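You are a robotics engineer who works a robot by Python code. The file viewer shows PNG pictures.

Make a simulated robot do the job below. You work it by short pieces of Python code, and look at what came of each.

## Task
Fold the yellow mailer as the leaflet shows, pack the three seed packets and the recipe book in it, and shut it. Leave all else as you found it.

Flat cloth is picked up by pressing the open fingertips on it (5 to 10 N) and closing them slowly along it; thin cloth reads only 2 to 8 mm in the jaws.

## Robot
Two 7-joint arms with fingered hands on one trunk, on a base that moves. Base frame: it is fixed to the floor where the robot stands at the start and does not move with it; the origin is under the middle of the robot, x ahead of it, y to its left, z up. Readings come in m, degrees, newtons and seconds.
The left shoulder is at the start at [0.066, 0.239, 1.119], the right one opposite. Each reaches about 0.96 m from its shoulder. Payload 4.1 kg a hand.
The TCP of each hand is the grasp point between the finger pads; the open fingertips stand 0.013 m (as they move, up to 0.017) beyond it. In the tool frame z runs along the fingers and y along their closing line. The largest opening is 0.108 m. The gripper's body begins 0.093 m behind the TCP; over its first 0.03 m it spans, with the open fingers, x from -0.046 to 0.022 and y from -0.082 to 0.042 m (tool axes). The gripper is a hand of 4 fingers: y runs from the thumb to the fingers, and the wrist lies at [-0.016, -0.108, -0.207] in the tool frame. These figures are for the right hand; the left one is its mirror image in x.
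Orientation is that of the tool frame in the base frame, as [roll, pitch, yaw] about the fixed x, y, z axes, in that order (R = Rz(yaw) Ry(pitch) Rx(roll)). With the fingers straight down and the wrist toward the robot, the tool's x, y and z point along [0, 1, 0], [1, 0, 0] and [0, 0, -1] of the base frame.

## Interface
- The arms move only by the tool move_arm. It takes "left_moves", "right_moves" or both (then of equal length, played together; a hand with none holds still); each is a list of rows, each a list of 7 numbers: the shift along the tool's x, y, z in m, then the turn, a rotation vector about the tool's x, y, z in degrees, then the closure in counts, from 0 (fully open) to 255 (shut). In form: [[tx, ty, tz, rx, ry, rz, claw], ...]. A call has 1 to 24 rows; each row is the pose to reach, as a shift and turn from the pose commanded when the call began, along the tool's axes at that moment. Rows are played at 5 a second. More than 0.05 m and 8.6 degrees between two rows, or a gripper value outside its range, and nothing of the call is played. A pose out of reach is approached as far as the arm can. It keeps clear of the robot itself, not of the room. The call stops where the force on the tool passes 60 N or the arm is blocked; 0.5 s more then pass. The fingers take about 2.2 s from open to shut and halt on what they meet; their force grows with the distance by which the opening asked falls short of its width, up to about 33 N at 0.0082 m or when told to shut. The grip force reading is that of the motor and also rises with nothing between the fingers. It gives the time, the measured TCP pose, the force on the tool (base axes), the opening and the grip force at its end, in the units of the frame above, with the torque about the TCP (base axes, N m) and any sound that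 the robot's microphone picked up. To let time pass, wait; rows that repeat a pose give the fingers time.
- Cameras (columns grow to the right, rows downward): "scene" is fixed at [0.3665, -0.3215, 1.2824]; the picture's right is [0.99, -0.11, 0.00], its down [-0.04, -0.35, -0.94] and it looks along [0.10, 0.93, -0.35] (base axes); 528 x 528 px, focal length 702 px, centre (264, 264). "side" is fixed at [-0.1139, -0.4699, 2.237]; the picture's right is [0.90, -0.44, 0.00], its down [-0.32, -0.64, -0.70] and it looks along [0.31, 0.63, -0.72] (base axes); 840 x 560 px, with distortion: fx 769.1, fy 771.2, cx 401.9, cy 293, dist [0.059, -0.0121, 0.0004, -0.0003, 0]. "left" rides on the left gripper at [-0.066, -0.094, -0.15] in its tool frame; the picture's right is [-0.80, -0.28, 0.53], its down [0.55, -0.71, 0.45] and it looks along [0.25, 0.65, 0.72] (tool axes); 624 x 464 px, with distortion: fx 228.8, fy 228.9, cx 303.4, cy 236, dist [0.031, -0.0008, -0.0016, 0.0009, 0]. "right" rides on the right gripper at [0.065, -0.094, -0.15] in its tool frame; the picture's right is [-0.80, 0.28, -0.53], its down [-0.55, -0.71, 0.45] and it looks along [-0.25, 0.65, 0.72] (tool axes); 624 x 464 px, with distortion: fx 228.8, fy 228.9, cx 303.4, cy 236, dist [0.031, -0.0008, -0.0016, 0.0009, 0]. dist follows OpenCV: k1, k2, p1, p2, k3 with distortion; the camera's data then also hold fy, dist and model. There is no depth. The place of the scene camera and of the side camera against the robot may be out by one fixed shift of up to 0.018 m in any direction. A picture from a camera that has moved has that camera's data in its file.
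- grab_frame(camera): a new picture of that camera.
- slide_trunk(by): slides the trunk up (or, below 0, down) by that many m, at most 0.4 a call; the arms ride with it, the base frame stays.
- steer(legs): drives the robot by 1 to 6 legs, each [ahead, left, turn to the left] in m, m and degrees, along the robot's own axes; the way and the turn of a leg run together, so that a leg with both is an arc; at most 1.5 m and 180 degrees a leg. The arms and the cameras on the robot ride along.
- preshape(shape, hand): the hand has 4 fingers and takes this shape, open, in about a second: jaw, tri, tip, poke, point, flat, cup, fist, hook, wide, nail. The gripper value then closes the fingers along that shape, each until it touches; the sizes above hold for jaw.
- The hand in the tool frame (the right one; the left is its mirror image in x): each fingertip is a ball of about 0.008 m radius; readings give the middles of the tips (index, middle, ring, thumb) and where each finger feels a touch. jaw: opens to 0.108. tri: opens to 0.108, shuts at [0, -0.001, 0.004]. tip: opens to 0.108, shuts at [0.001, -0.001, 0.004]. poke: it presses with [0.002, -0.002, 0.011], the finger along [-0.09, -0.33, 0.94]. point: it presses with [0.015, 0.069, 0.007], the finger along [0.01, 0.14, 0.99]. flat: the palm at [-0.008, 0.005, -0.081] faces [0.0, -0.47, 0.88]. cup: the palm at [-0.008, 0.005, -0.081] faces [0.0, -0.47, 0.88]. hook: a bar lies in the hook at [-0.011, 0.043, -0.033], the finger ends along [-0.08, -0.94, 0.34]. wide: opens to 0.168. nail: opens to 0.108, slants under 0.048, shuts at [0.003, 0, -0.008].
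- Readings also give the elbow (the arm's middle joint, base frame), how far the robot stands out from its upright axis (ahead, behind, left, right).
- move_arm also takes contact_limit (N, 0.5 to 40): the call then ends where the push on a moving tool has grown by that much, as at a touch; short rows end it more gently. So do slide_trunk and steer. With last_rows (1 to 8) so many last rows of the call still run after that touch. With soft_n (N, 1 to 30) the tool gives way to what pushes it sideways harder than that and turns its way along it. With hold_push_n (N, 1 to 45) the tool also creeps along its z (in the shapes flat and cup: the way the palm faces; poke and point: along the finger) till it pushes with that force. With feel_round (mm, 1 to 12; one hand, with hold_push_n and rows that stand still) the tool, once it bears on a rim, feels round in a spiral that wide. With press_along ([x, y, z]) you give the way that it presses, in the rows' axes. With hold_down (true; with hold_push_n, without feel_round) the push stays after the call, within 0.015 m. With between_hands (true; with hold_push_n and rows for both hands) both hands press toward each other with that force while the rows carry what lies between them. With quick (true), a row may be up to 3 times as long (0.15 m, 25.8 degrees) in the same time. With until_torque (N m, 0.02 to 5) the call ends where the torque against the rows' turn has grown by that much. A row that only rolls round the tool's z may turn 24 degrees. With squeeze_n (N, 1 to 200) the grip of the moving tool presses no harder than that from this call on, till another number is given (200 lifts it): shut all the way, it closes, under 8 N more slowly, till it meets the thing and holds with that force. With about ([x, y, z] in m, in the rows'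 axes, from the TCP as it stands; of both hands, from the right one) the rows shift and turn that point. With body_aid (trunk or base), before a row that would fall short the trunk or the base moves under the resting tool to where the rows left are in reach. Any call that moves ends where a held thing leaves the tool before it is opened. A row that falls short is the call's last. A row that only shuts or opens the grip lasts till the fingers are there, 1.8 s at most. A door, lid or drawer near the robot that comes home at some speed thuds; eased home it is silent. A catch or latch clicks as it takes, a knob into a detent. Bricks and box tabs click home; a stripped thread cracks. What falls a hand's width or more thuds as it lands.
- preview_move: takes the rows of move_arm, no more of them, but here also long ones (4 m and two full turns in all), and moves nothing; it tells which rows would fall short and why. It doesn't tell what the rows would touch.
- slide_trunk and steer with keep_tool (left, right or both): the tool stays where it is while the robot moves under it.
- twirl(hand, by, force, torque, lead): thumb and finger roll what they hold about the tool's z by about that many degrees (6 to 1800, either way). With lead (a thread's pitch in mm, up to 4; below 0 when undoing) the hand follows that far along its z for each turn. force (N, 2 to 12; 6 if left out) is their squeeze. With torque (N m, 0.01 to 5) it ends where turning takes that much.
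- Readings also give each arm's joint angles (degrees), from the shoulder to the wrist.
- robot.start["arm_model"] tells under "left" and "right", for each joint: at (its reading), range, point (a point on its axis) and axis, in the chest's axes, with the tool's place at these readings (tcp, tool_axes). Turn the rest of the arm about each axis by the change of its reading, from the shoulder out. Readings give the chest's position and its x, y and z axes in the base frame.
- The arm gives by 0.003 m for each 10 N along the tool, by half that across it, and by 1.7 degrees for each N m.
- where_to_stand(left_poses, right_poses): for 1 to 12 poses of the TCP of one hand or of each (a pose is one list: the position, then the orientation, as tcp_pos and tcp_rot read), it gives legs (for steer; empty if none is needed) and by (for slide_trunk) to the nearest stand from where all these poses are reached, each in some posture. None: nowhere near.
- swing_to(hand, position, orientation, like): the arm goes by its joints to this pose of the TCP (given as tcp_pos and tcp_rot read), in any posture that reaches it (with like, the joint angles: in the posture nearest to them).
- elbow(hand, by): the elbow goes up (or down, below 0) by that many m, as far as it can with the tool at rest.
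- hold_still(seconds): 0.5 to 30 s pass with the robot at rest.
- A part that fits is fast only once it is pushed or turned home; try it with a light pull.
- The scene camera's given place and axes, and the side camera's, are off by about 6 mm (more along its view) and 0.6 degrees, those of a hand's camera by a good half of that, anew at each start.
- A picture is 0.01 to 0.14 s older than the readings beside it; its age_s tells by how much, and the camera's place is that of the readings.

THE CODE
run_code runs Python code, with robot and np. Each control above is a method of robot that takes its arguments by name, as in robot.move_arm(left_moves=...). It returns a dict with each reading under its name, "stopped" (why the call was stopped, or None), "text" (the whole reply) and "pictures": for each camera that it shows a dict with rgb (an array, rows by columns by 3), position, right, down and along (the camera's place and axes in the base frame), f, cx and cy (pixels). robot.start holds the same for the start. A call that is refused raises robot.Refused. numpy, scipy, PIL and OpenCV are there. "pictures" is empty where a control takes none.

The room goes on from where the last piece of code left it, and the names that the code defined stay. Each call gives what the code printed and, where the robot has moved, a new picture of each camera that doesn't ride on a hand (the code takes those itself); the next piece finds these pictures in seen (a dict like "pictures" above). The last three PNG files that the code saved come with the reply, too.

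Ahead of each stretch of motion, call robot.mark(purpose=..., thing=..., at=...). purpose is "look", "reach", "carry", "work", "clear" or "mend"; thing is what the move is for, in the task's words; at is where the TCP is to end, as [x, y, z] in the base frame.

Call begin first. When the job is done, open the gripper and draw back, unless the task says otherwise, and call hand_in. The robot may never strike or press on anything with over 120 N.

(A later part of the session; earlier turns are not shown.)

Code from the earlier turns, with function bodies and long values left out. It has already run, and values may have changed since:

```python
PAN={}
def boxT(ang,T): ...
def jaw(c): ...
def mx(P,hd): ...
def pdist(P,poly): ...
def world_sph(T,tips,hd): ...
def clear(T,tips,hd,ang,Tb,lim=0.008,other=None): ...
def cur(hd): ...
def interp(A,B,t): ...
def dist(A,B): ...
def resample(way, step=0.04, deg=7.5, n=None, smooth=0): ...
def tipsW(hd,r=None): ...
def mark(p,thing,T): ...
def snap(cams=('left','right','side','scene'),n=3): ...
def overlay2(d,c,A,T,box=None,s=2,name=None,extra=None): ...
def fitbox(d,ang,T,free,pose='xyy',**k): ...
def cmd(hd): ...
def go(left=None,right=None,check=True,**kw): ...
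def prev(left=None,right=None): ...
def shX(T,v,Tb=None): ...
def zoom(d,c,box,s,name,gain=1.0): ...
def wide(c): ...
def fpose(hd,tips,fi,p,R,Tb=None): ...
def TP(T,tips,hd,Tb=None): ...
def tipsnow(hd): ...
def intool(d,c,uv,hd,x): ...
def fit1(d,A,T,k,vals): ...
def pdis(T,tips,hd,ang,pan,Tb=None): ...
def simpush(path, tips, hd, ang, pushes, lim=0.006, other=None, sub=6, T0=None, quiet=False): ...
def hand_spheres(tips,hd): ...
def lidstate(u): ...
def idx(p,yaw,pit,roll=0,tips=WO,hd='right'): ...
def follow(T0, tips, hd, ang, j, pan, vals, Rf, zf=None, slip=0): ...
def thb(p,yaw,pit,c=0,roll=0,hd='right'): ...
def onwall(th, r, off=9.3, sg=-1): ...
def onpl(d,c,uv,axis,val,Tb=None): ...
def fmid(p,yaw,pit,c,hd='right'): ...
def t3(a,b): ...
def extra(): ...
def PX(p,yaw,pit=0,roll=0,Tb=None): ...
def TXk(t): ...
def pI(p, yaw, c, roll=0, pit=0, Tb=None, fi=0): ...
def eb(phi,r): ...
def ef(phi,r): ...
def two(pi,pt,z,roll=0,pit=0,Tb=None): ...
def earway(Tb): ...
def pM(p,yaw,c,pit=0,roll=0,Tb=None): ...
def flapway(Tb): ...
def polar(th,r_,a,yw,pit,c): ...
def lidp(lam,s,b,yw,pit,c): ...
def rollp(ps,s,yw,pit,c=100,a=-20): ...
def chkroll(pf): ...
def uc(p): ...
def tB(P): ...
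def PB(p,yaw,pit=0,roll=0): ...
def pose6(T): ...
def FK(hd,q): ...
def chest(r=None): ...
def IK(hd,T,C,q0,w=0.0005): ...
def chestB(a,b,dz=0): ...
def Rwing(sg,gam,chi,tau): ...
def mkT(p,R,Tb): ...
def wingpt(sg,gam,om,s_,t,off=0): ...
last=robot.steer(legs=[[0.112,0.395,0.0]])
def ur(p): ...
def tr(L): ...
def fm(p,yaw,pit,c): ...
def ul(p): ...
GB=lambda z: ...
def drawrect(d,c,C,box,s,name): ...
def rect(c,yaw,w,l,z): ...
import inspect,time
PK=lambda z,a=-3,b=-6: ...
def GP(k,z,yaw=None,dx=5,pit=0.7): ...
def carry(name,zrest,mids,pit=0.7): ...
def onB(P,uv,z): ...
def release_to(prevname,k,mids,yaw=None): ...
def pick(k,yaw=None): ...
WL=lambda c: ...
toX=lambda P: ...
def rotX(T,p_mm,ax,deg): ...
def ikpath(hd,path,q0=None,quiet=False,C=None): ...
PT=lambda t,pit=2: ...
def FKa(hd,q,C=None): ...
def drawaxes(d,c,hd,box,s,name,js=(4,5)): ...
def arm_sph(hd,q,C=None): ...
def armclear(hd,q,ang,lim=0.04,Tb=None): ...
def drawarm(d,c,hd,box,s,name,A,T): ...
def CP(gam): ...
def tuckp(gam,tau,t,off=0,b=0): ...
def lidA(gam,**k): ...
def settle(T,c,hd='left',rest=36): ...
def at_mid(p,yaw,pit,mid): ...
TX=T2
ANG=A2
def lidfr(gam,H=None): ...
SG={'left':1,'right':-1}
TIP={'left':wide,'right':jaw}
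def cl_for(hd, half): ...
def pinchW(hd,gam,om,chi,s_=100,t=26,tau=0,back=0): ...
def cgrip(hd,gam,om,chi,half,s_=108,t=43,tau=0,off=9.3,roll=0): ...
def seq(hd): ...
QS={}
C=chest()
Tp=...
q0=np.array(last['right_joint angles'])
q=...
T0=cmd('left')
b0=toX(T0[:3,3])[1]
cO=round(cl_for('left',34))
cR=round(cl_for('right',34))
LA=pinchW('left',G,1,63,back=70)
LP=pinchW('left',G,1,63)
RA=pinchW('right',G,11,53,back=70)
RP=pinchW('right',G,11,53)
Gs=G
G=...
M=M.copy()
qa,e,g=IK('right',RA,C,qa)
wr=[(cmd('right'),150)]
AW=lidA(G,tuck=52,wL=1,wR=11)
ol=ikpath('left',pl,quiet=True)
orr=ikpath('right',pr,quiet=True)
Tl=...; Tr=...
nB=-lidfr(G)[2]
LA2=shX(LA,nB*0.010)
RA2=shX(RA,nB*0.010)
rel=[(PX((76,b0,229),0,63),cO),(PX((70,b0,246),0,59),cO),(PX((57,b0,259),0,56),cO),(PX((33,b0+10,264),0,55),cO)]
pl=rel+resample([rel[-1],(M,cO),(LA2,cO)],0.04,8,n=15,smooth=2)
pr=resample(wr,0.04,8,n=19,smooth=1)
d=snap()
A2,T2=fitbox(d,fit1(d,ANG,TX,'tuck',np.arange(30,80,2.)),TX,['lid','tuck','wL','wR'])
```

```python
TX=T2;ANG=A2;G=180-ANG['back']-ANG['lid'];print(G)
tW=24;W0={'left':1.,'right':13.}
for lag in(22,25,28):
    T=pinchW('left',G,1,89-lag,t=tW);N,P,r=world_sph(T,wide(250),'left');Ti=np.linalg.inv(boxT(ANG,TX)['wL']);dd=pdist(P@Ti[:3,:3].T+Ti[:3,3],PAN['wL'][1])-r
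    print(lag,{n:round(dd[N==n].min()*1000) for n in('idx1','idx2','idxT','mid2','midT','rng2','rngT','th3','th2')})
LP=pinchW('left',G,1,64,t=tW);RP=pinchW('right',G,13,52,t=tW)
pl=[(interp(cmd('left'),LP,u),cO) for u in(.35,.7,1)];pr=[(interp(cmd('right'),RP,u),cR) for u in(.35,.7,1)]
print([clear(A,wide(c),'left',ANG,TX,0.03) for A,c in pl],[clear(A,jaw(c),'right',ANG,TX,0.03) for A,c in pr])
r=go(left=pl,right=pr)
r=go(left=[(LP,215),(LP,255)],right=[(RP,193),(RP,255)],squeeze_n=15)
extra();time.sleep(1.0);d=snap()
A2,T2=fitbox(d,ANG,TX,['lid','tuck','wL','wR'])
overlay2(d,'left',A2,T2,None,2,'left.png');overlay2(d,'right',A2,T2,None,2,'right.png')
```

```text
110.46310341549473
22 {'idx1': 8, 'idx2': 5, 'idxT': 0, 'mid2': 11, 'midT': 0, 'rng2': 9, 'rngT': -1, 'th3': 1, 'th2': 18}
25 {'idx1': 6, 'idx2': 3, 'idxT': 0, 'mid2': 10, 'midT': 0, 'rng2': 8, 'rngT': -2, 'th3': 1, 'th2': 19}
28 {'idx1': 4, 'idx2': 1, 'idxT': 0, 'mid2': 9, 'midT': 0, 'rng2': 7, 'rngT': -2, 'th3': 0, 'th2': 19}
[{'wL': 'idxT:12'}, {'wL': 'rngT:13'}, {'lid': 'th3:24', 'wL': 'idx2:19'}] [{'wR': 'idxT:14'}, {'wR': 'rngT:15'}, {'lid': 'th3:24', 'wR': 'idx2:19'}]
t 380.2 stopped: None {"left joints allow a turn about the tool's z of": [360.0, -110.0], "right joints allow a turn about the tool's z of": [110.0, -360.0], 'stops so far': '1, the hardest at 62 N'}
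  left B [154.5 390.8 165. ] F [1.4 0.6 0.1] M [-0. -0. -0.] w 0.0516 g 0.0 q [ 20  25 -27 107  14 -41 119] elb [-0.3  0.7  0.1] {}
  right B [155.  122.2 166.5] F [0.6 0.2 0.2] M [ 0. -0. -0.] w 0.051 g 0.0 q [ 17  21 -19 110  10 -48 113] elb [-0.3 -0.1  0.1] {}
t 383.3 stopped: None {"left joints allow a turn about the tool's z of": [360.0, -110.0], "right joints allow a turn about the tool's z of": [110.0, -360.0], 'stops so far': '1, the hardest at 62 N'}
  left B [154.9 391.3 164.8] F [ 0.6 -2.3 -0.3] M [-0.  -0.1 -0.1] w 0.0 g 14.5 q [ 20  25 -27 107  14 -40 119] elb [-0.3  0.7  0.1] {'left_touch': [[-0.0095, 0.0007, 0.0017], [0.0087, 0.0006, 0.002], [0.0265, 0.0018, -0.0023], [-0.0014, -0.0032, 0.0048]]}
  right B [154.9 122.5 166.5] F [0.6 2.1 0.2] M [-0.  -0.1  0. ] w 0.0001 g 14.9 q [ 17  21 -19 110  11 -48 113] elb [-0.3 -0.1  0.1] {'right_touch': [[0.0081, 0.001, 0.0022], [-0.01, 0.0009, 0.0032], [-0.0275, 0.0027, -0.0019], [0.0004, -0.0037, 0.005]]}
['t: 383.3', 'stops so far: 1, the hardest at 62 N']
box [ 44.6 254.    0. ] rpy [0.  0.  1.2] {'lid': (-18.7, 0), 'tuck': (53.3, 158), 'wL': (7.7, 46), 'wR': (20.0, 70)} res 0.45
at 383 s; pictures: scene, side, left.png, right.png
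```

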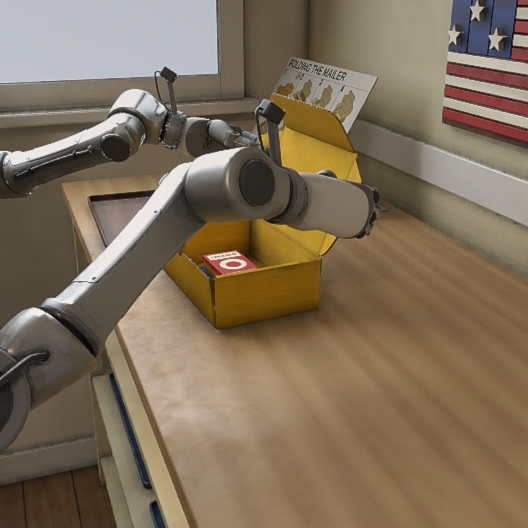

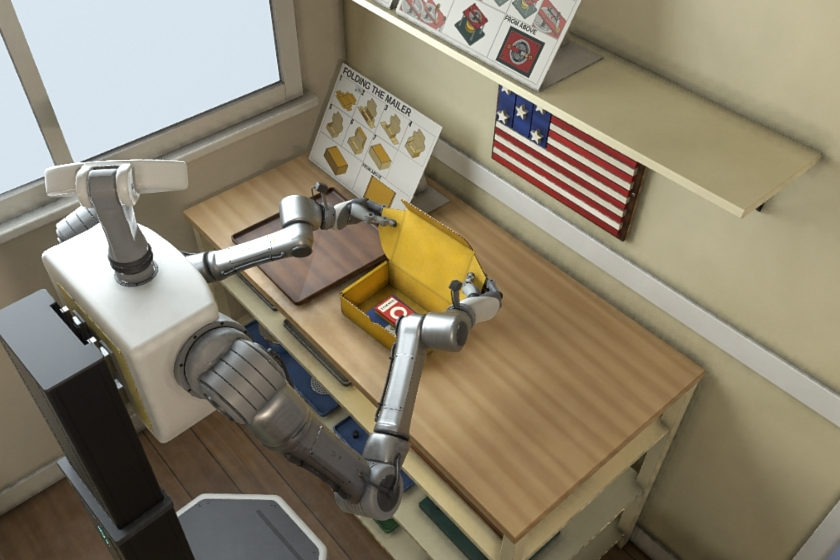

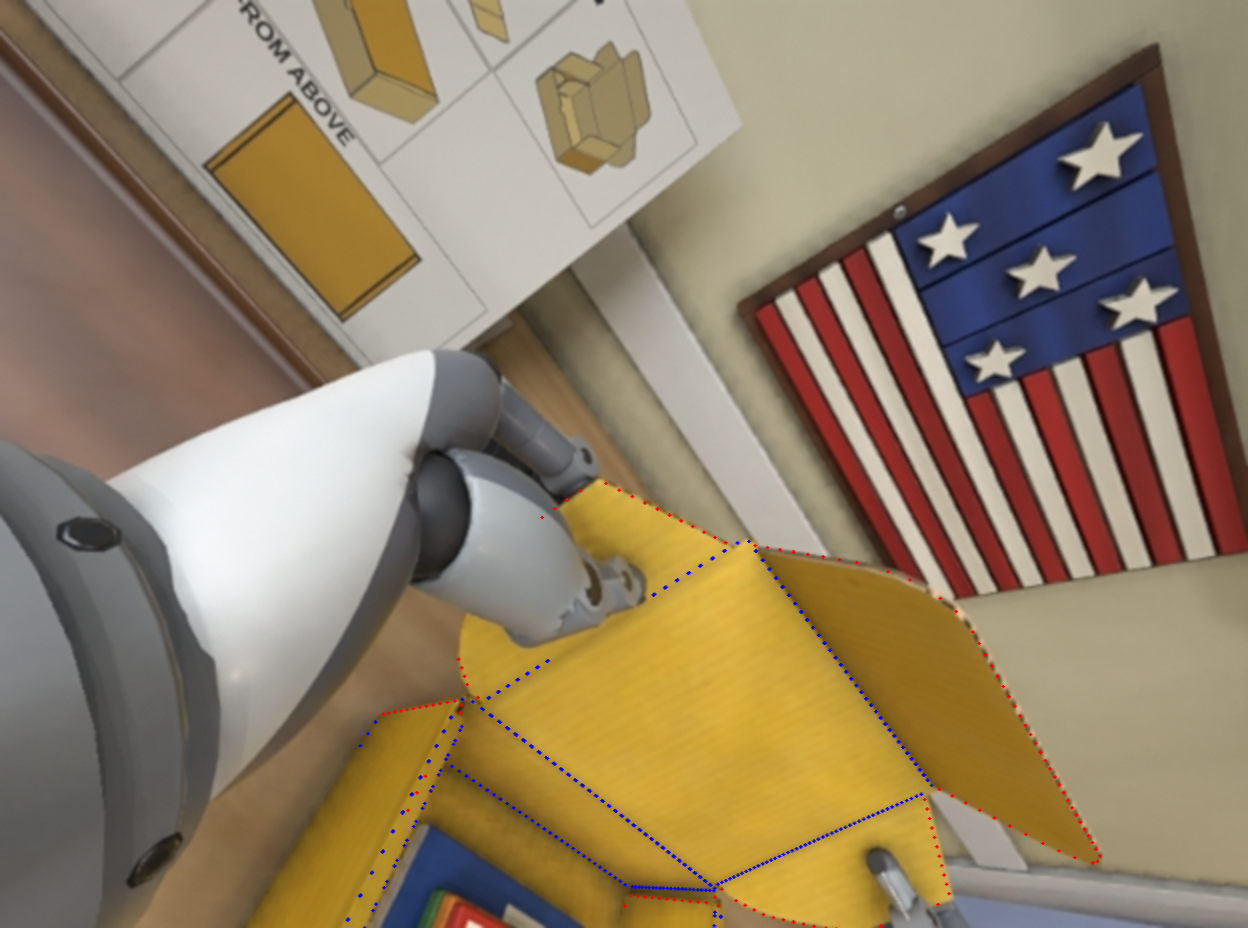

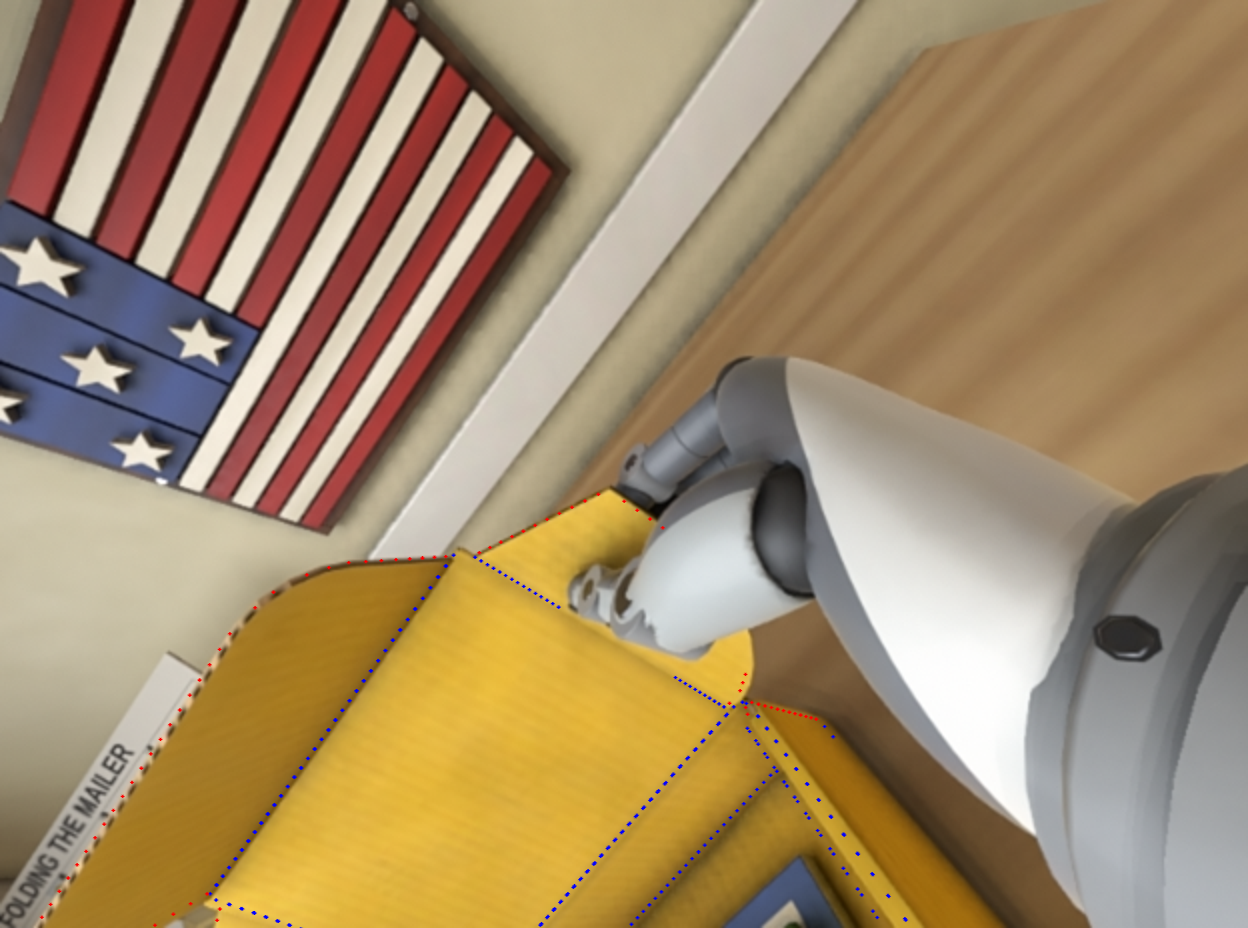

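```python
def foldpath(hd,omE=80,chiE=18,n=13,gE=104):
    w0=W0[hd];chi0=65-w0;out=[]
    for u in np.linspace(0,1,n+1)[1:]:
        om=w0+(omE-w0)*u;x=65-om
        chi=chiE+np.logaddexp(0,(x-chiE)/5)*5   # soft floor
        chi-= (chiE+np.logaddexp(0,(chi0-chiE)/5)*5-chi0)*(1-u)
        g=G+(gE-G)*u
        out.append((pinchW(hd,g,om,chi,t=tW),255,om,chi,g))
    return out
fl=foldpath('left');fr=foldpath('right')
ol=ikpath('left',[x[:2] for x in fl],quiet=True);orr=ikpath('right',[x[:2] for x in fr],quiet=True)
def armarm(ql,qr):
    A=arm_sph('left',ql);B=arm_sph('right',qr);return round(((np.linalg.norm(A[:,None,:3]-B[None,:,:3],axis=-1)-A[:,None,3]-B[None,:,3]).min())*1000)
for a,b,x,y in zip(fl,fr,ol,orr):
    A=lidA(a[4],wL=a[2],wR=b[2])
    print(round(a[2]),round(a[3]),round(b[2]),round(b[3]),x[0].round(0).astype(int),y[0].round(0).astype(int),armarm(x[0],y[0]),armclear('left',x[0],A),armclear('right',y[0],A),clear(a[0],wide(250),'left',A,TX,0.02,other=(b[0],jaw(248),'right')),x[3][3].round(0))
prev(left=[x[:2] for x in fl],right=[x[:2] for x in fr])
```

```text
7 58 18 47 [ 19  20 -26 108   4 -46 121] [ 17  17 -18 110   2 -51 115] 259 {} {} {'lid': 'th3:13', 'wL': 'rngT:-2'} [-363.  394.   91.]
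13 52 23 42 [ 18  15 -25 108  -6 -50 124] [ 16  13 -18 110  -7 -53 116] 215 {} {} {'lid': 'th3:13', 'wL': 'rngT:-2'} [-372.  365.   79.]
19 46 28 37 [ 17  11 -25 108 -16 -53 126] [ 15   9 -18 109 -16 -55 118] 171 {} {} {'lid': 'th3:13', 'wL': 'rngT:-2'} [-380.  337.   71.]
25 40 34 32 [ 16   7 -26 107 -25 -57 128] [ 15   6 -19 108 -24 -56 121] 126 {} {} {'lid': 'th3:13', 'wL': 'rngT:-2'} [-386.  310.   66.]
31 34 39 27 [ 16   3 -26 105 -34 -59 131] [ 15   3 -19 107 -32 -57 123] 85 {} {} {'lid': 'th3:13', 'wL': 'rngT:-2'} [-390.  286.   64.]
37 28 44 23 [ 16   0 -27 103 -42 -62 134] [ 14   0 -19 105 -38 -58 126] 49 {} {} {'lid': 'th3:13', 'wL': 'rngT:-2'} [-392.  266.   64.]
44 23 49 21 [ 16  -2 -28 101 -49 -65 137] [ 14  -1 -20 104 -43 -59 128] 21 {} {} {'lid': 'th3:13', 'wL': 'rngT:-1'} [-392.  251.   65.]
50 20 54 19 [ 17  -3 -28  99 -53 -66 139] [ 14  -2 -20 104 -46 -59 129] 4 {} {} {'lid': 'th3:14', 'wL': 'rngT:-1'} [-392.  241.   66.]
56 19 59 18 [ 17  -4 -29  98 -55 -67 141] [ 14  -3 -20 103 -47 -59 130] -3 {} {} {'lid': 'th3:15', 'wL': 'rngT:-1'} [-393.  237.   67.]
62 18 65 18 [ 16  -4 -29  98 -57 -67 142] [ 13  -3 -20 103 -49 -58 131] -7 {} {} {'lid': 'th3:16', 'wL': 'rngT:-0'} [-395.  235.   66.]
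68 18 70 18 [ 16  -4 -29  98 -58 -67 142] [ 13  -3 -21 103 -49 -58 132] -10 {} {} {'lid': 'th3:17', 'wL': 'rngT:0'} [-396.  234.   66.]
74 18 75 18 [ 16  -5 -30  98 -58 -67 143] [ 13  -3 -21 103 -50 -57 132] -14 {} {} {'lid': 'idxT:16', 'wL': 'idxT:1'} [-398.  234.   66.]
80 18 80 18 [ 16  -5 -30  97 -59 -67 144] [ 12  -3 -21 103 -51 -57 133] -17 {} {} {'lid': 'idxT:15', 'wL': 'idxT:0'} [-399.  233.   65.]
every row is in reach
at 383 s; pictures: scene, side
```

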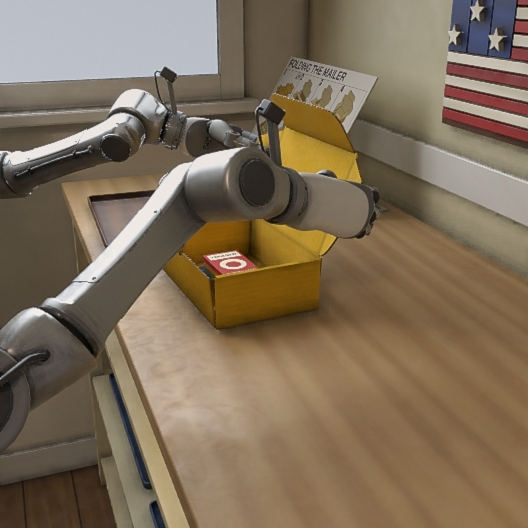

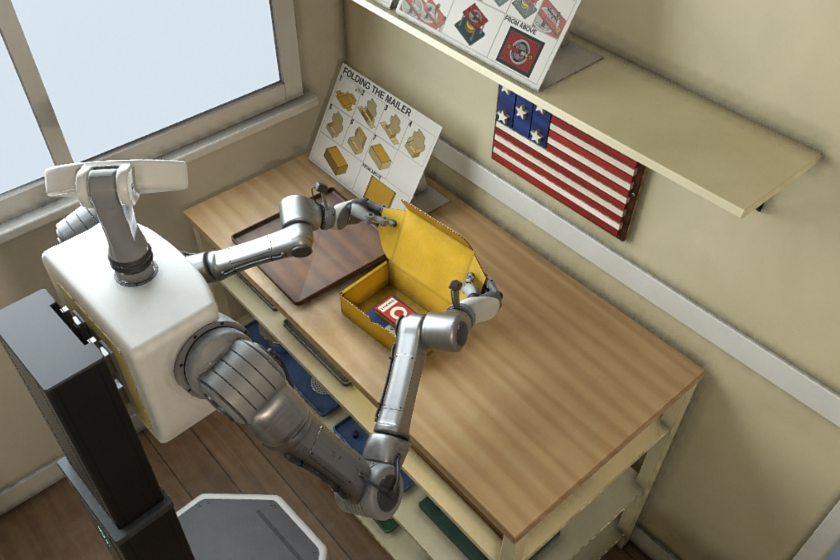

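```python
fl=foldpath('left',80,26,12);fr=foldpath('right',80,26,12)
ol=ikpath('left',[x[:2] for x in fl],quiet=True);orr=ikpath('right',[x[:2] for x in fr],quiet=True)
print([armarm(x[0],y[0]) for x,y in zip(ol,orr)])
mark('work','wings of the mailer lid',fl[-1][0])
r=go(left=[x[:2] for x in fl],right=[x[:2] for x in fr])
print(armarm(last['left_joint angles'],last['right_joint angles']))
extra();time.sleep(0.7);d=snap()
A2=fit1(d,lidA(104,wL=60,wR=60),TX,'wL',np.arange(20,100,3.));A2=fit1(d,A2,TX,'wR',np.arange(20,100,3.))
A2,T2=fitbox(d,A2,TX,['lid','tuck','wL','wR'])
overlay2(d,'left',A2,T2,None,2,'left.png');overlay2(d,'right',A2,T2,None,2,'right.png')
```

```text
[256, 209, 162, 119, 85, 64, 52, 45, 41, 37, 34, 30]
t 386.2 stopped: None {"left joints allow a turn about the tool's z of": [360.0, -30.0], "right joints allow a turn about the tool's z of": [80.0, -360.0], 'stops so far': '1, the hardest at 62 N'}
  left B [121.  372.7 174.8] F [ 0.5  7.4 -0.5] M [0.1 0.  0. ] w 0.0 g 14.9 q [ 18   7 -37 103 -47 -69 147] elb [-0.3  0.6  0.1] {'left_touch': [[-0.0078, 0.0023, 0.0056], [0.0102, 0.0008, 0.0057], [0.0285, -0.0005, -0.0003], [-0.0009, -0.0015, 0.0024]]}
  right B [126.4 138.8 174.6] F [ 0.3 -6.7 -1.3] M [-0.1 -0.  -0.1] w 0.0001 g 15.5 q [ 15  13 -30 108 -38 -60 141] elb [-0.4 -0.   0.1] {'right_touch': [[0.0097, 0.0018, 0.0041], [-0.0101, 0.0003, 0.0044], [-0.0268, 0.001, -0.0012], [0.0013, -0.0013, 0.0028]]}
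51
['t: 386.2', 'stops so far: 1, the hardest at 62 N']
box [ 38.8 253.6   0. ] rpy [0.  0.  1.6] {'lid': (-13.1, 0), 'tuck': (51.1, 117), 'wL': (73.3, 55), 'wR': (66.9, 54)} res 0.47
at 386 s; pictures: scene, side, left.png, right.png
```

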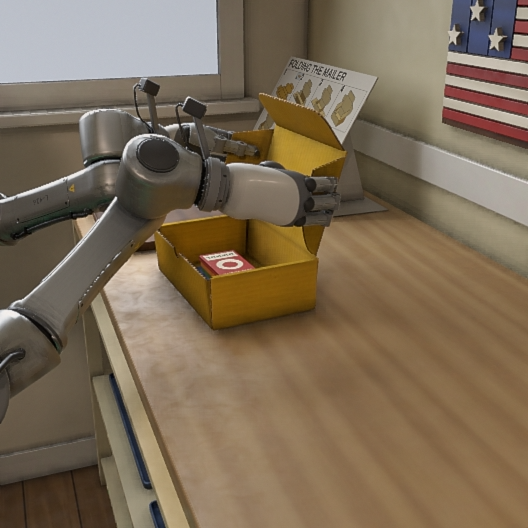

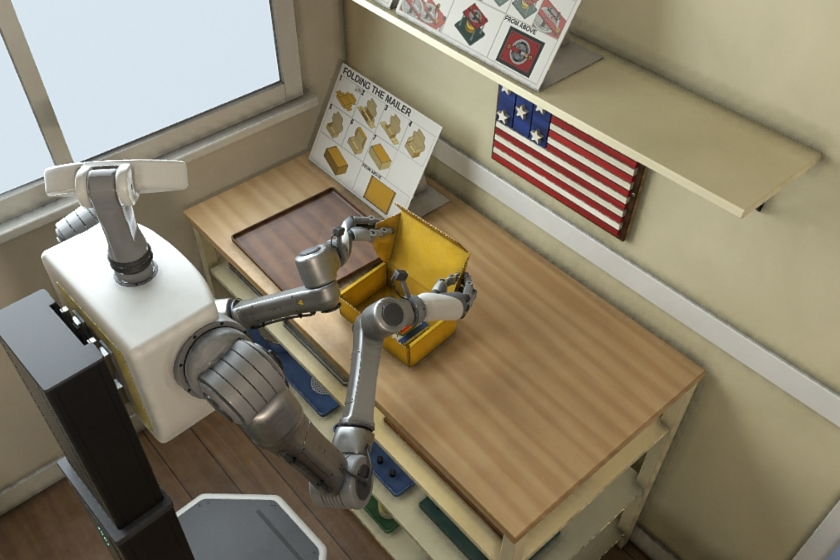

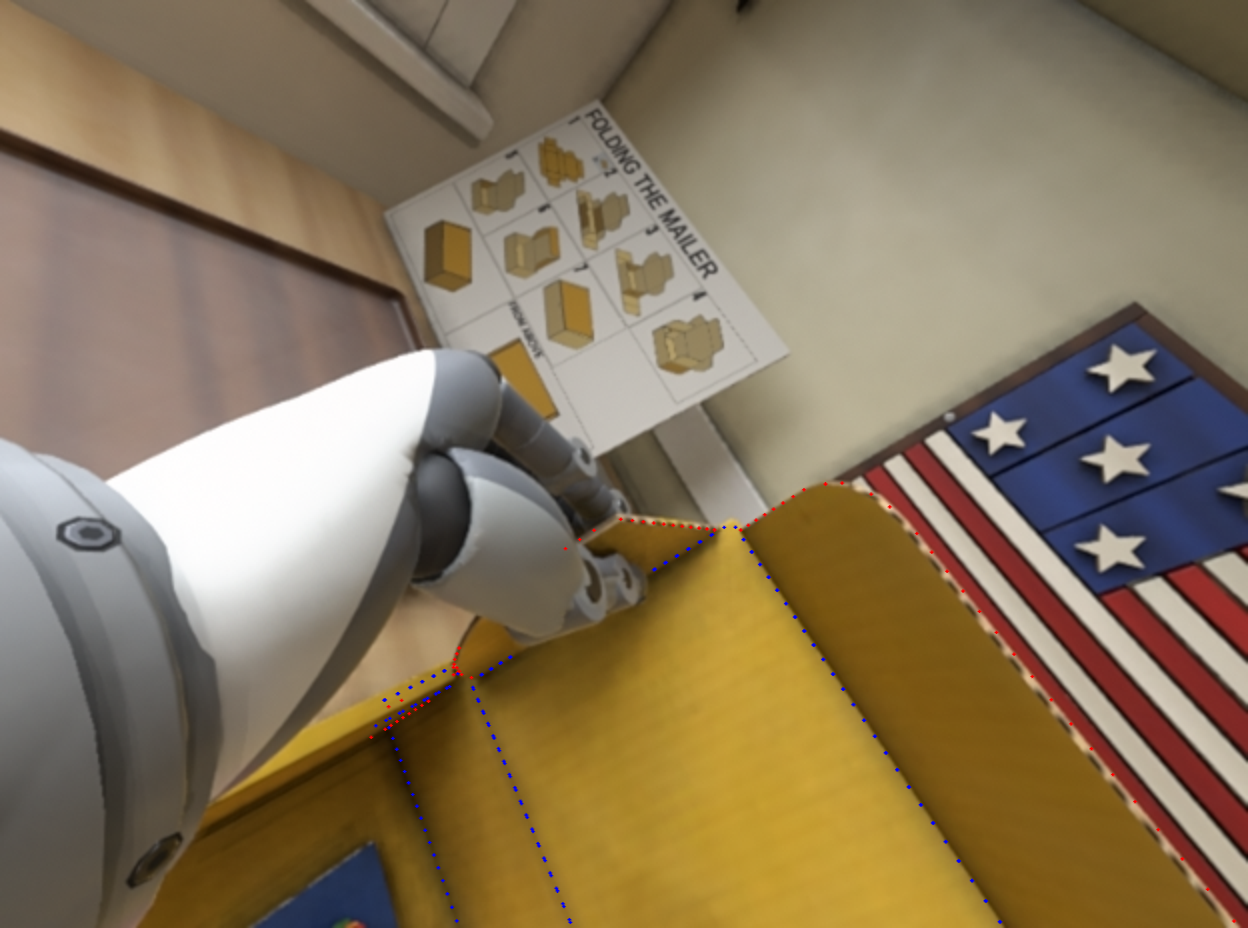

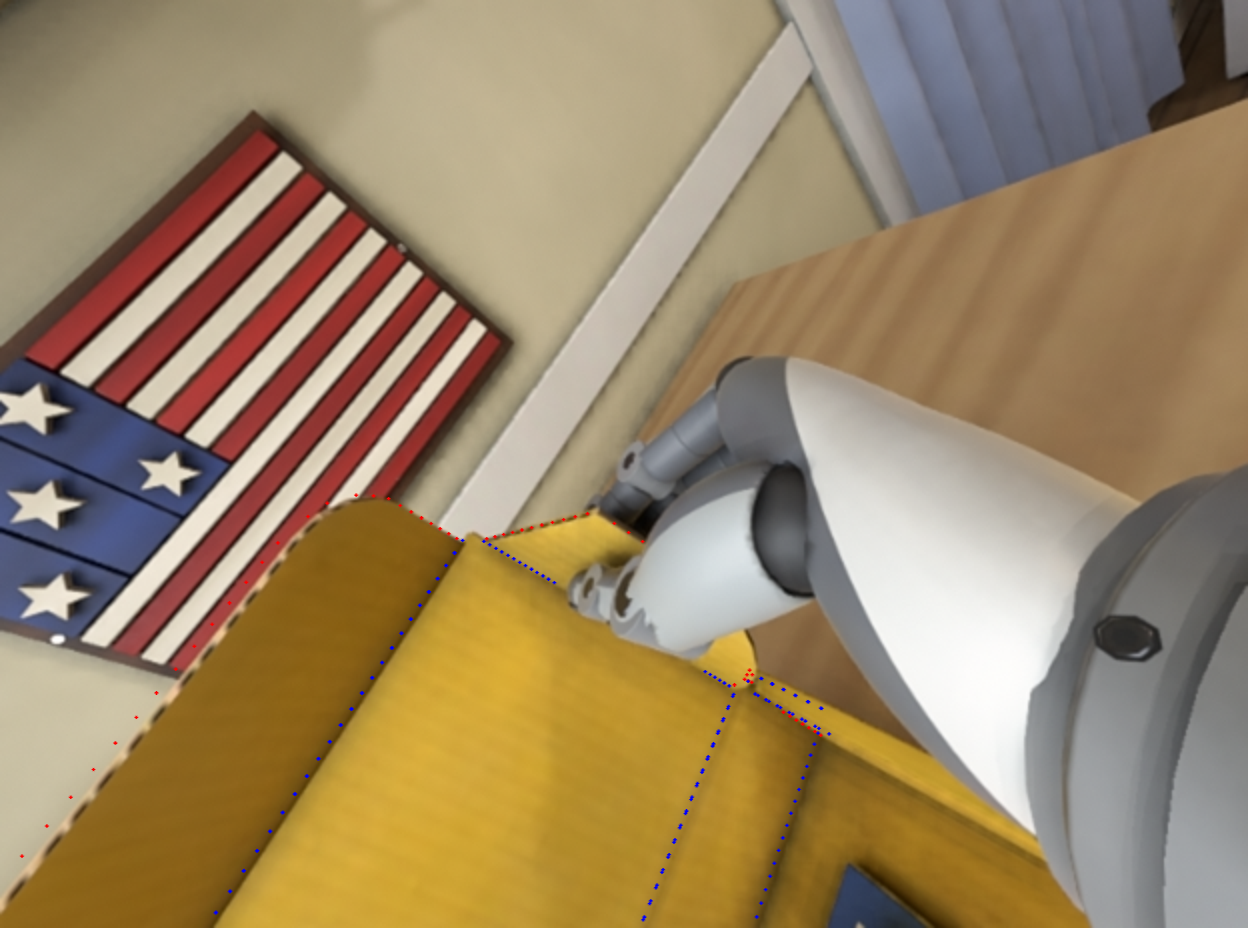

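```python
TX=T2;ANG=A2;G=180-ANG['back']-ANG['lid'];print(G)
def lidco(P,gam,sg):
    H,s,n=lidfr(gam);v=toX(P)-H;return np.array([v@s,v[1]*sg,v@n])
for hd in('left','right'):
    T=cmd(hd);print(hd,lidco(T[:3,3]+T[:3,2]*0.0033,G,SG[hd]),lidco(cur(hd)[:3,3]+T[:3,2]*0.0033,G,SG[hd]),[lidco(p,G,SG[hd]).round(0) for p in tipsW(hd)])
def lidmove(hd,dg,ds,db,T=None,g0=None,dgo=None):
    T=cmd(hd) if T is None else T;g0=G if g0 is None else g0
    H,s,n=lidfr(g0);T=shX(T,(ds*s+np.array([0,SG[hd]*db,0]))/1000.)
    return rotX(T,H,(0,-1,0),dg)
for dg in(8,12,16,20):
    Tl=lidmove('left',dg,-3,-5);Tr=lidmove('right',dg,-3,-5)
    ql=ikpath('left',resample([(cmd('left'),0),(Tl,0)],.02,4),quiet=True)[-1][0];qr=ikpath('right',resample([(cmd('right'),0),(Tr,0)],.02,4),quiet=True)[-1][0]
    print(dg,ql.round(0),qr.round(0),armarm(ql,qr),armclear('left',ql,lidA(G-dg),0.07),armclear('right',qr,lidA(G-dg),0.07))
```

```text
106.73529096046757
left [100.3 110.9  22.5] [100.3 115.2  22.3] [array([108., 121.,  20.]), array([ 91., 122.,  19.]), array([ 73., 123.,  22.]), array([101., 109.,  26.])]
right [100.2 114.1  23.2] [ 99.7 115.9  23.5] [array([109., 121.,  22.]), array([ 91., 121.,  20.]), array([ 72., 124.,  24.]), array([101., 109.,  27.])]
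8 [ 15.   9. -39. 100. -58. -62. 159.] [ 11.  12. -31. 104. -51. -51. 152.] 65 {'front': 52, 'eFL': 62, 'outL': 66, 'spL': 67, 'inL': 67, 'table': 65} {'front': 52, 'eFR': 65, 'outR': 68, 'spR': 69, 'inR': 69, 'table': 63}
12 [ 14.  10. -40.  98. -64. -61. 165.] [  9.  12. -30. 102. -59. -47. 159.] 84 {'front': 50, 'eFL': 57, 'outL': 61, 'spL': 63, 'inL': 63, 'table': 51} {'front': 49, 'eFR': 58, 'outR': 62, 'spR': 64, 'inR': 64, 'table': 48}
16 [ 13.   9. -39.  96. -71. -57. 171.] [  8.  13. -30. 100. -67. -44. 168.] 102 {'front': 48, 'eFL': 52, 'outL': 56, 'spL': 59, 'inL': 59, 'table': 35} {'front': 49, 'eFR': 53, 'outR': 57, 'spR': 59, 'inR': 59, 'table': 32}
20 [  3.  -7. -22.  94. -90. -35. 171.] [  0.  -8.  -9.  97. -90. -17. 171.] 106 {'front': 50, 'eFL': 53, 'outL': 58, 'spL': 60, 'inL': 60, 'table': 29} {'base': 68, 'front': 49, 'eFR': 51, 'outR': 56, 'spR': 59, 'inR': 59, 'table': 18}
at 386 s; pictures: scene, side
```

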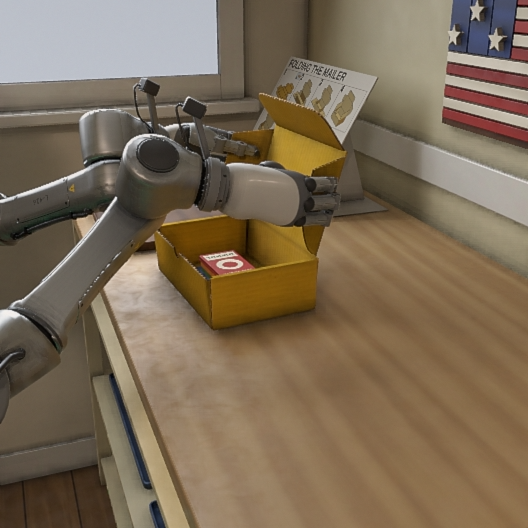

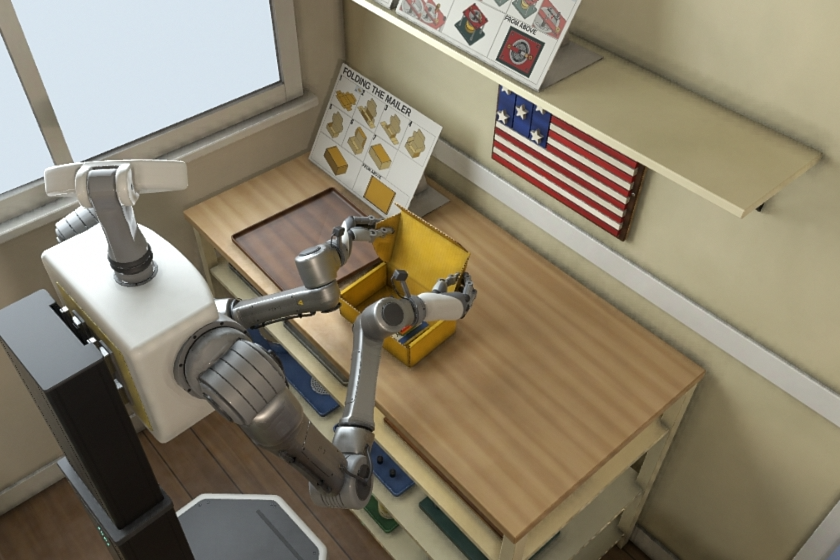

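```python
def thumbat(hd,gam,bn,chi,half,s_=106,tau=0,roll=0):
    sg=SG[hd];R=Rwing(sg,gam+roll,chi,tau);c=cl_for(hd,half);th=mx(TIP[hd](c)[3],hd)*1000;H,s,n=lidfr(gam)
    return mkT(H+s_*s+np.array([0,sg*bn[0],0])+bn[1]*n-R@th,R,TX),c
def wbn(om,t=43,off=9.3):
    o=np.radians(om);return (108.2+t*np.cos(o)+off*np.sin(o),t*np.sin(o)-off*np.cos(o))
G1=109
def swing(hd,tau,half=31):
    K=[((92,36),26,0,101),((122,62),36,0.15,101),((155,72),52,0.35,102),((184,56),72,0.6,104),((186,26),92,0.85,106),(wbn(38,43,22),103,1,106)]
    return [thumbat(hd,G1,bn,chi,half,s_,tau*f) for bn,chi,f,s_ in K]
def lower(hd,tau):
    K=[(G1,40,103,31,106),(G1-2,70,105,30,106),(G1-6,100,108,29,106),(90,100,113,29,105),(75,100,118,30,104),(55,100,120,31,104),(36,100,120,31,104)]
    return [thumbat(hd,g,wbn(om),chi,half,s_,tau) for g,om,chi,half,s_ in K]
for tau in(0,15,30):
  for hd in('left','right'):
    way=[(cmd(hd),0)]+swing(hd,tau)+lower(hd,tau);q=np.array(last[hd+'_joint angles']);print(tau,hd)
    for i in range(len(way)-1):
        p=resample([(way[i][0],0),(way[i+1][0],0)],0.02,5);o=ikpath(hd,p,q,quiet=True);q=o[-1][0]
        if i>=2:print('   ',i,q.round(0).astype(int),'err %.1f'%max(x[1] for x in o),o[-1][3][3].round(0),o[-1][3][5].round(0),armclear(hd,q,lidA(G1),0.04))
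```

```text
0 left
    2 [ 14  28 -29 119  -5 -51 133] err 0.0 [-389.  447.   99.] [-138.  273.  240.] {}
    3 [ 20  46 -35 110  25 -23 127] err 0.0 [-359.  540.  180.] [-73. 360. 220.] {}
    4 [ 50  59 -77  89  40  20 136] err 0.0 [-253.  557.  319.] [ 21. 398. 190.] {}
    5 [ 59  50 -92  72  35  39 146] err 0.0 [-201.  502.  326.] [ 76. 377. 171.] {}
    6 [ 59  51 -90  76  35  36 145] err 0.0 [-207.  509.  326.] [ 65. 369. 175.] {}
    7 [ 57  52 -88  81  34  34 142] err 0.0 [-212.  514.  323.] [ 52. 354. 177.] {}
    8 [ 57  50 -86  81  33  35 138] err 0.0 [-210.  506.  314.] [ 49. 334. 173.] {}
    9 [ 54  49 -84  80  28  41 128] err 0.0 [-214.  505.  301.] [ 46. 334. 163.] {}
    10 [ 53  49 -83  78  23  47 117] err 0.0 [-218.  502.  290.] [ 44. 332. 155.] {}
    11 [ 48  48 -78  80  16  49  99] err 0.0 [-234.  509.  269.] [ 25. 330. 142.] {'table': 51}
    12 [ 43  47 -74  80  10  50  82] err 0.0 [-254.  511.  243.] [  5. 330. 120.] {'table': 28}
0 right
    2 [ 13  37 -25 117   9 -43 128] err 0.0 [-427. -408.  127.] [-138. -273.  240.] {}
    3 [ 26  59 -43 105  44 -10 119] err 0.0 [-384. -499.  252.] [ -73. -359.  220.] {}
    4 [ 59  60 -93  77  38  38 144] err 0.0 [-270. -469.  355.] [  21. -398.  190.] {}
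    5 [  63   49 -101   58   34   55  153] err 0.0 [-222. -410.  335.] [  76. -377.  171.] {}
    6 [  63   51 -100   64   34   52  151] err 0.0 [-228. -421.  341.] [  65. -369.  175.] {}
    7 [ 62  53 -98  70  34  50 147] err 0.0 [-236. -431.  344.] [  52. -354.  177.] {}
    8 [ 62  52 -96  72  33  50 143] err 0.0 [-235. -428.  338.] [  49. -334.  174.] {}
    9 [ 59  51 -94  70  29  56 132] err 0.0 [-239. -427.  324.] [  46. -334.  163.] {}
    10 [ 57  51 -92  69  24  62 119] err 0.0 [-243. -426.  314.] [  44. -332.  155.] {}
    11 [ 53  51 -87  72  19  63 100] err 0.0 [-259. -435.  297.] [  24. -330.  142.] {'table': 51}
    12 [ 48  51 -82  73  14  65  82] err 0.0 [-277. -440.  274.] [   4. -330.  120.] {'table': 28}
15 left
    2 [ 16  29 -29 120   0 -58 128] err 0.0 [-376.  449.  105.] [-132.  273.  258.] {}
    3 [ 23  47 -32 113  36 -35 114] err 0.0 [-344.  542.  190.] [-62. 359. 251.] {}
    4 [ 37  51 -36  94  98 -33  60] err 0.0 [-276.  540.  252.] [ 36. 396. 234.] {}
    5 [ 43  41 -31  78 110 -49  40] err 0.0 [-232.  483.  242.] [ 93. 374. 223.] {}
    6 [ 42  42 -33  82 109 -47  43] err 0.0 [-238.  489.  241.] [ 82. 365. 227.] {}
    7 [ 41  42 -33  87 108 -45  44] err 0.0 [-245.  494.  236.] [ 67. 351. 229.] {}
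    8 [ 40  41 -33  89 108 -44  40] err 0.0 [-246.  486.  227.] [ 60. 330. 227.] {}
    9 [ 36  39 -28  92 109 -46  25] err 0.0 [-262.  485.  207.] [ 45. 330. 217.] {}
    10 [ 33  38 -25  95 110 -48   8] err 0.0 [-279.  482.  188.] [ 28. 328. 207.] {}
    11 [ 26  35 -21 101 108 -47 -13] err 0.0 [-314.  480.  158.] [ -8. 327. 186.] {}
    12 [ 19  31 -17 103 109 -48 -36] err 0.0 [-354.  467.  125.] [-41. 327. 151.] {}
15 right
    2 [ 15  39 -24 118  14 -49 124] err 0.0 [-415. -414.  137.] [-132. -273.  259.] {}
    3 [ 27  59 -37 107  59 -24 100] err 0.0 [-377. -496.  254.] [ -62. -359.  251.] {}
    4 [ 38  49 -27  82 110 -48  43] err 0.0 [-304. -447.  249.] [  36. -396.  234.] {}
    5 [ 46  40 -26  64 115 -63  29] err 0.0 [-248. -393.  254.] [  93. -374.  223.] {}
    6 [ 45  41 -26  69 115 -61  32] err 0.0 [-258. -401.  250.] [  82. -365.  227.] {}
    7 [ 42  42 -26  76 115 -59  33] err 0.0 [-271. -409.  242.] [  67. -351.  229.] {}
    8 [ 41  41 -26  79 115 -58  30] err 0.0 [-275. -405.  232.] [  60. -330.  227.] {}
    9 [ 37  40 -22  82 116 -60  15] err 0.0 [-290. -405.  213.] [  45. -330.  217.] {}
    10 [ 34  38 -18  86 117 -62   0] err 0.0 [-307. -402.  195.] [  28. -328.  207.] {}
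    11 [ 27  36 -14  92 116 -61 -20] err 0.0 [-343. -400.  164.] [  -8. -327.  186.] {}
    12 [ 20  32  -9  95 116 -63 -41] err 0.0 [-379. -385.  132.] [ -41. -327.  151.] {}
30 left
    2 [ 18  29 -28 122   5 -64 123] err 0.0 [-362.  447.  110.] [-125.  272.  276.] {}
    3 [ 25  45 -28 114  43 -48 104] err 0.0 [-328.  530.  189.] [-50. 354. 281.] {}
    4 [ 38  47 -30  95  84 -49  63] err 0.0 [-264.  521.  242.] [ 50. 384. 277.] {}
    5 [ 46  40 -31  80  95 -58  45] err 0.0 [-217.  471.  253.] [106. 356. 273.] {}
    6 [ 45  40 -31  84  93 -57  48] err 0.0 [-222.  476.  250.] [ 95. 348. 277.] {}
    7 [ 44  41 -31  89  92 -56  49] err 0.0 [-230.  481.  243.] [ 78. 334. 280.] {}
    8 [ 43  40 -32  93  91 -54  47] err 0.0 [-233.  477.  235.] [ 66. 314. 279.] {}
    9 [ 38  40 -30  99  90 -50  35] err 0.0 [-255.  487.  218.] [ 38. 314. 269.] {}
    10 [ 33  40 -29 105  88 -46  21] err 0.0 [-279.  496.  199.] [  7. 313. 255.] {}
    11 [ 25  40 -29 113  83 -37   4] err 0.0 [-324.  506.  170.] [-45. 311. 223.] {}
    12 [ 17  39 -28 116  85 -28 -21] err 0.0 [-370.  506.  143.] [-88. 311. 174.] {}
30 right
    2 [ 17  39 -24 119  18 -55 119] err 0.0 [-402. -417.  144.] [-125. -272.  277.] {}
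    3 [ 28  55 -29 108  62 -40  91] err 0.0 [-366. -482.  239.] [ -50. -354.  282.] {}
    4 [ 41  48 -27  83  98 -56  46] err 0.0 [-289. -442.  261.] [  50. -384.  277.] {}
    5 [ 50  41 -28  68 103 -67  31] err 0.0 [-236. -391.  273.] [ 106. -356.  273.] {}
    6 [ 48  42 -29  73 103 -65  34] err 0.0 [-244. -399.  268.] [  95. -348.  277.] {}
    7 [ 46  43 -28  80 102 -64  36] err 0.0 [-257. -408.  260.] [  78. -334.  280.] {}
    8 [ 44  42 -28  84 102 -62  34] err 0.0 [-263. -407.  250.] [  66. -314.  279.] {}
    9 [ 39  43 -25  91 102 -59  22] err 0.0 [-288. -417.  230.] [  38. -314.  269.] {}
    10 [ 33  42 -22  97 101 -56   7] err 0.0 [-316. -423.  207.] [   7. -313.  255.] {}
    11 [ 24  41 -18 106  99 -50 -12] err 0.0 [-366. -425.  171.] [ -45. -311.  224.] {}
    12 [ 15  36 -13 109 102 -47 -37] err 0.0 [-416. -406.  131.] [ -88. -312.  174.] {}
at 386 s; pictures: scene, side
```

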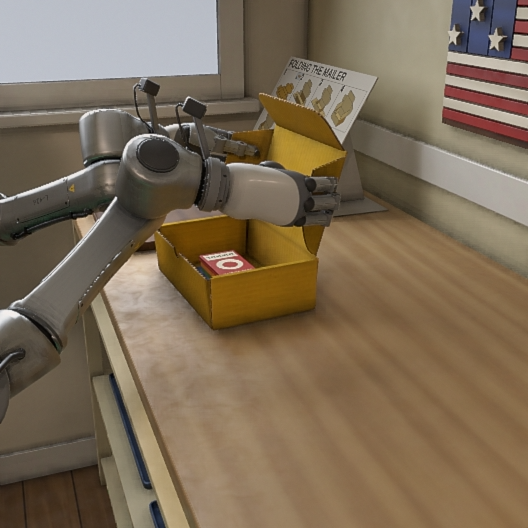

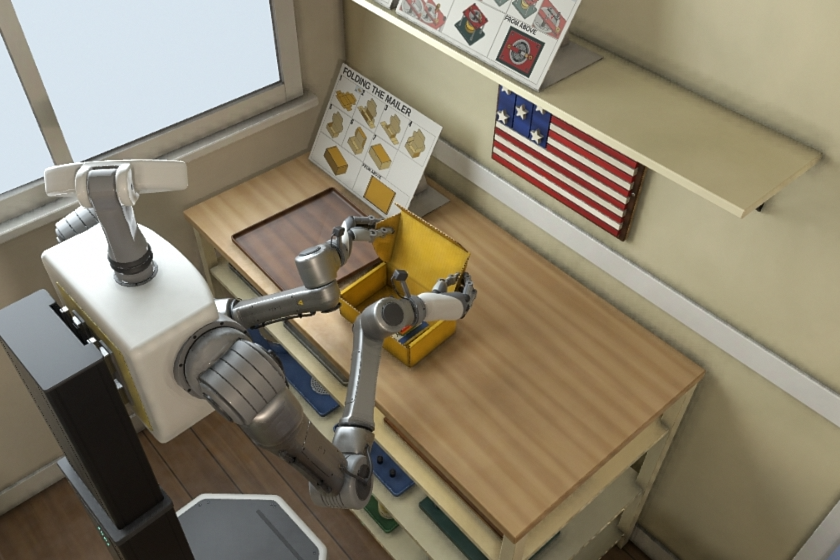

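```python
TAU=22
def swing(hd,half=31):
    T=cmd(hd);c=cl_for(hd,half)
    K=[((120,64),35,0.2,102),((155,76),50,0.45,104),((188,60),70,0.7,107),((190,28),92,0.9,110),(wbn(37,52,21),103,1,111)]
    return [(T,c)]+[thumbat(hd,G1,bn,chi,half,s_,TAU*f) for bn,chi,f,s_ in K]
pl=resample(swing('left'),0.03,7,n=15,smooth=2);pr=resample(swing('right'),0.03,7,n=15,smooth=2)
for w,g in((32,111),(45,106)):
    A=lidA(g,wL=w,wR=w,tuck=53)
    print([ (clear(T,wide(c),'left',A,TX,0.012),clear(T2_,jaw(c2),'right',A,TX,0.012)) for (T,c),(T2_,c2) in zip(swing('left')[:1]+pl,swing('right')[:1]+pr)])
print([round(dist(a[0],b[0])[1],1) for a,b in zip(pl,pl[1:])])
ol=ikpath('left',pl,quiet=True);orr=ikpath('right',pr,quiet=True);print([armarm(x[0],y[0]) for x,y in zip(ol,orr)],ol[-1][0],orr[-1][0])
prev(left=pl,right=pr)
```

```text
[({'wL': 'idx2:-10'}, {'wR': 'idx2:-10'}), ({'wL': 'idxT:-5'}, {'wR': 'idxT:-5'}), ({'wL': 'idxT:-3'}, {'wR': 'idxT:-2'}), ({'wL': 'idxT:4'}, {'wR': 'idxT:4'}), ({}, {}), ({}, {}), ({}, {}), ({}, {}), ({}, {}), ({}, {}), ({}, {}), ({}, {}), ({}, {}), ({}, {}), ({'wL': 'th3:7'}, {'wR': 'th3:7'}), ({'wL': 'th3:4'}, {'wR': 'th3:4'})]
[({'wL': 'idxT:7'}, {'wR': 'rngT:9'}), ({'wL': 'rngT:12'}, {}), ({}, {}), ({}, {}), ({}, {}), ({}, {}), ({}, {}), ({}, {}), ({}, {}), ({}, {}), ({}, {}), ({}, {}), ({}, {}), ({}, {}), ({}, {}), ({}, {})]
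[np.float64(5.5), np.float64(5.5), np.float64(5.5), np.float64(5.5), np.float64(5.5), np.float64(5.5), np.float64(5.5), np.float64(5.5), np.float64(5.5), np.float64(5.5), np.float64(5.5), np.float64(5.5), np.float64(5.5), np.float64(5.5)]
[97, 152, 212, 272, 329, 384, 433, 477, 514, 544, 569, 590, 605, 604, 591] [ 42.9  39.7 -27.1  80.6  99.8 -55.9  44.3] [ 47.   40.4 -24.3  67.3 107.7 -66.4  31.4]
every row is in reach
at 386 s; pictures: scene, side
```

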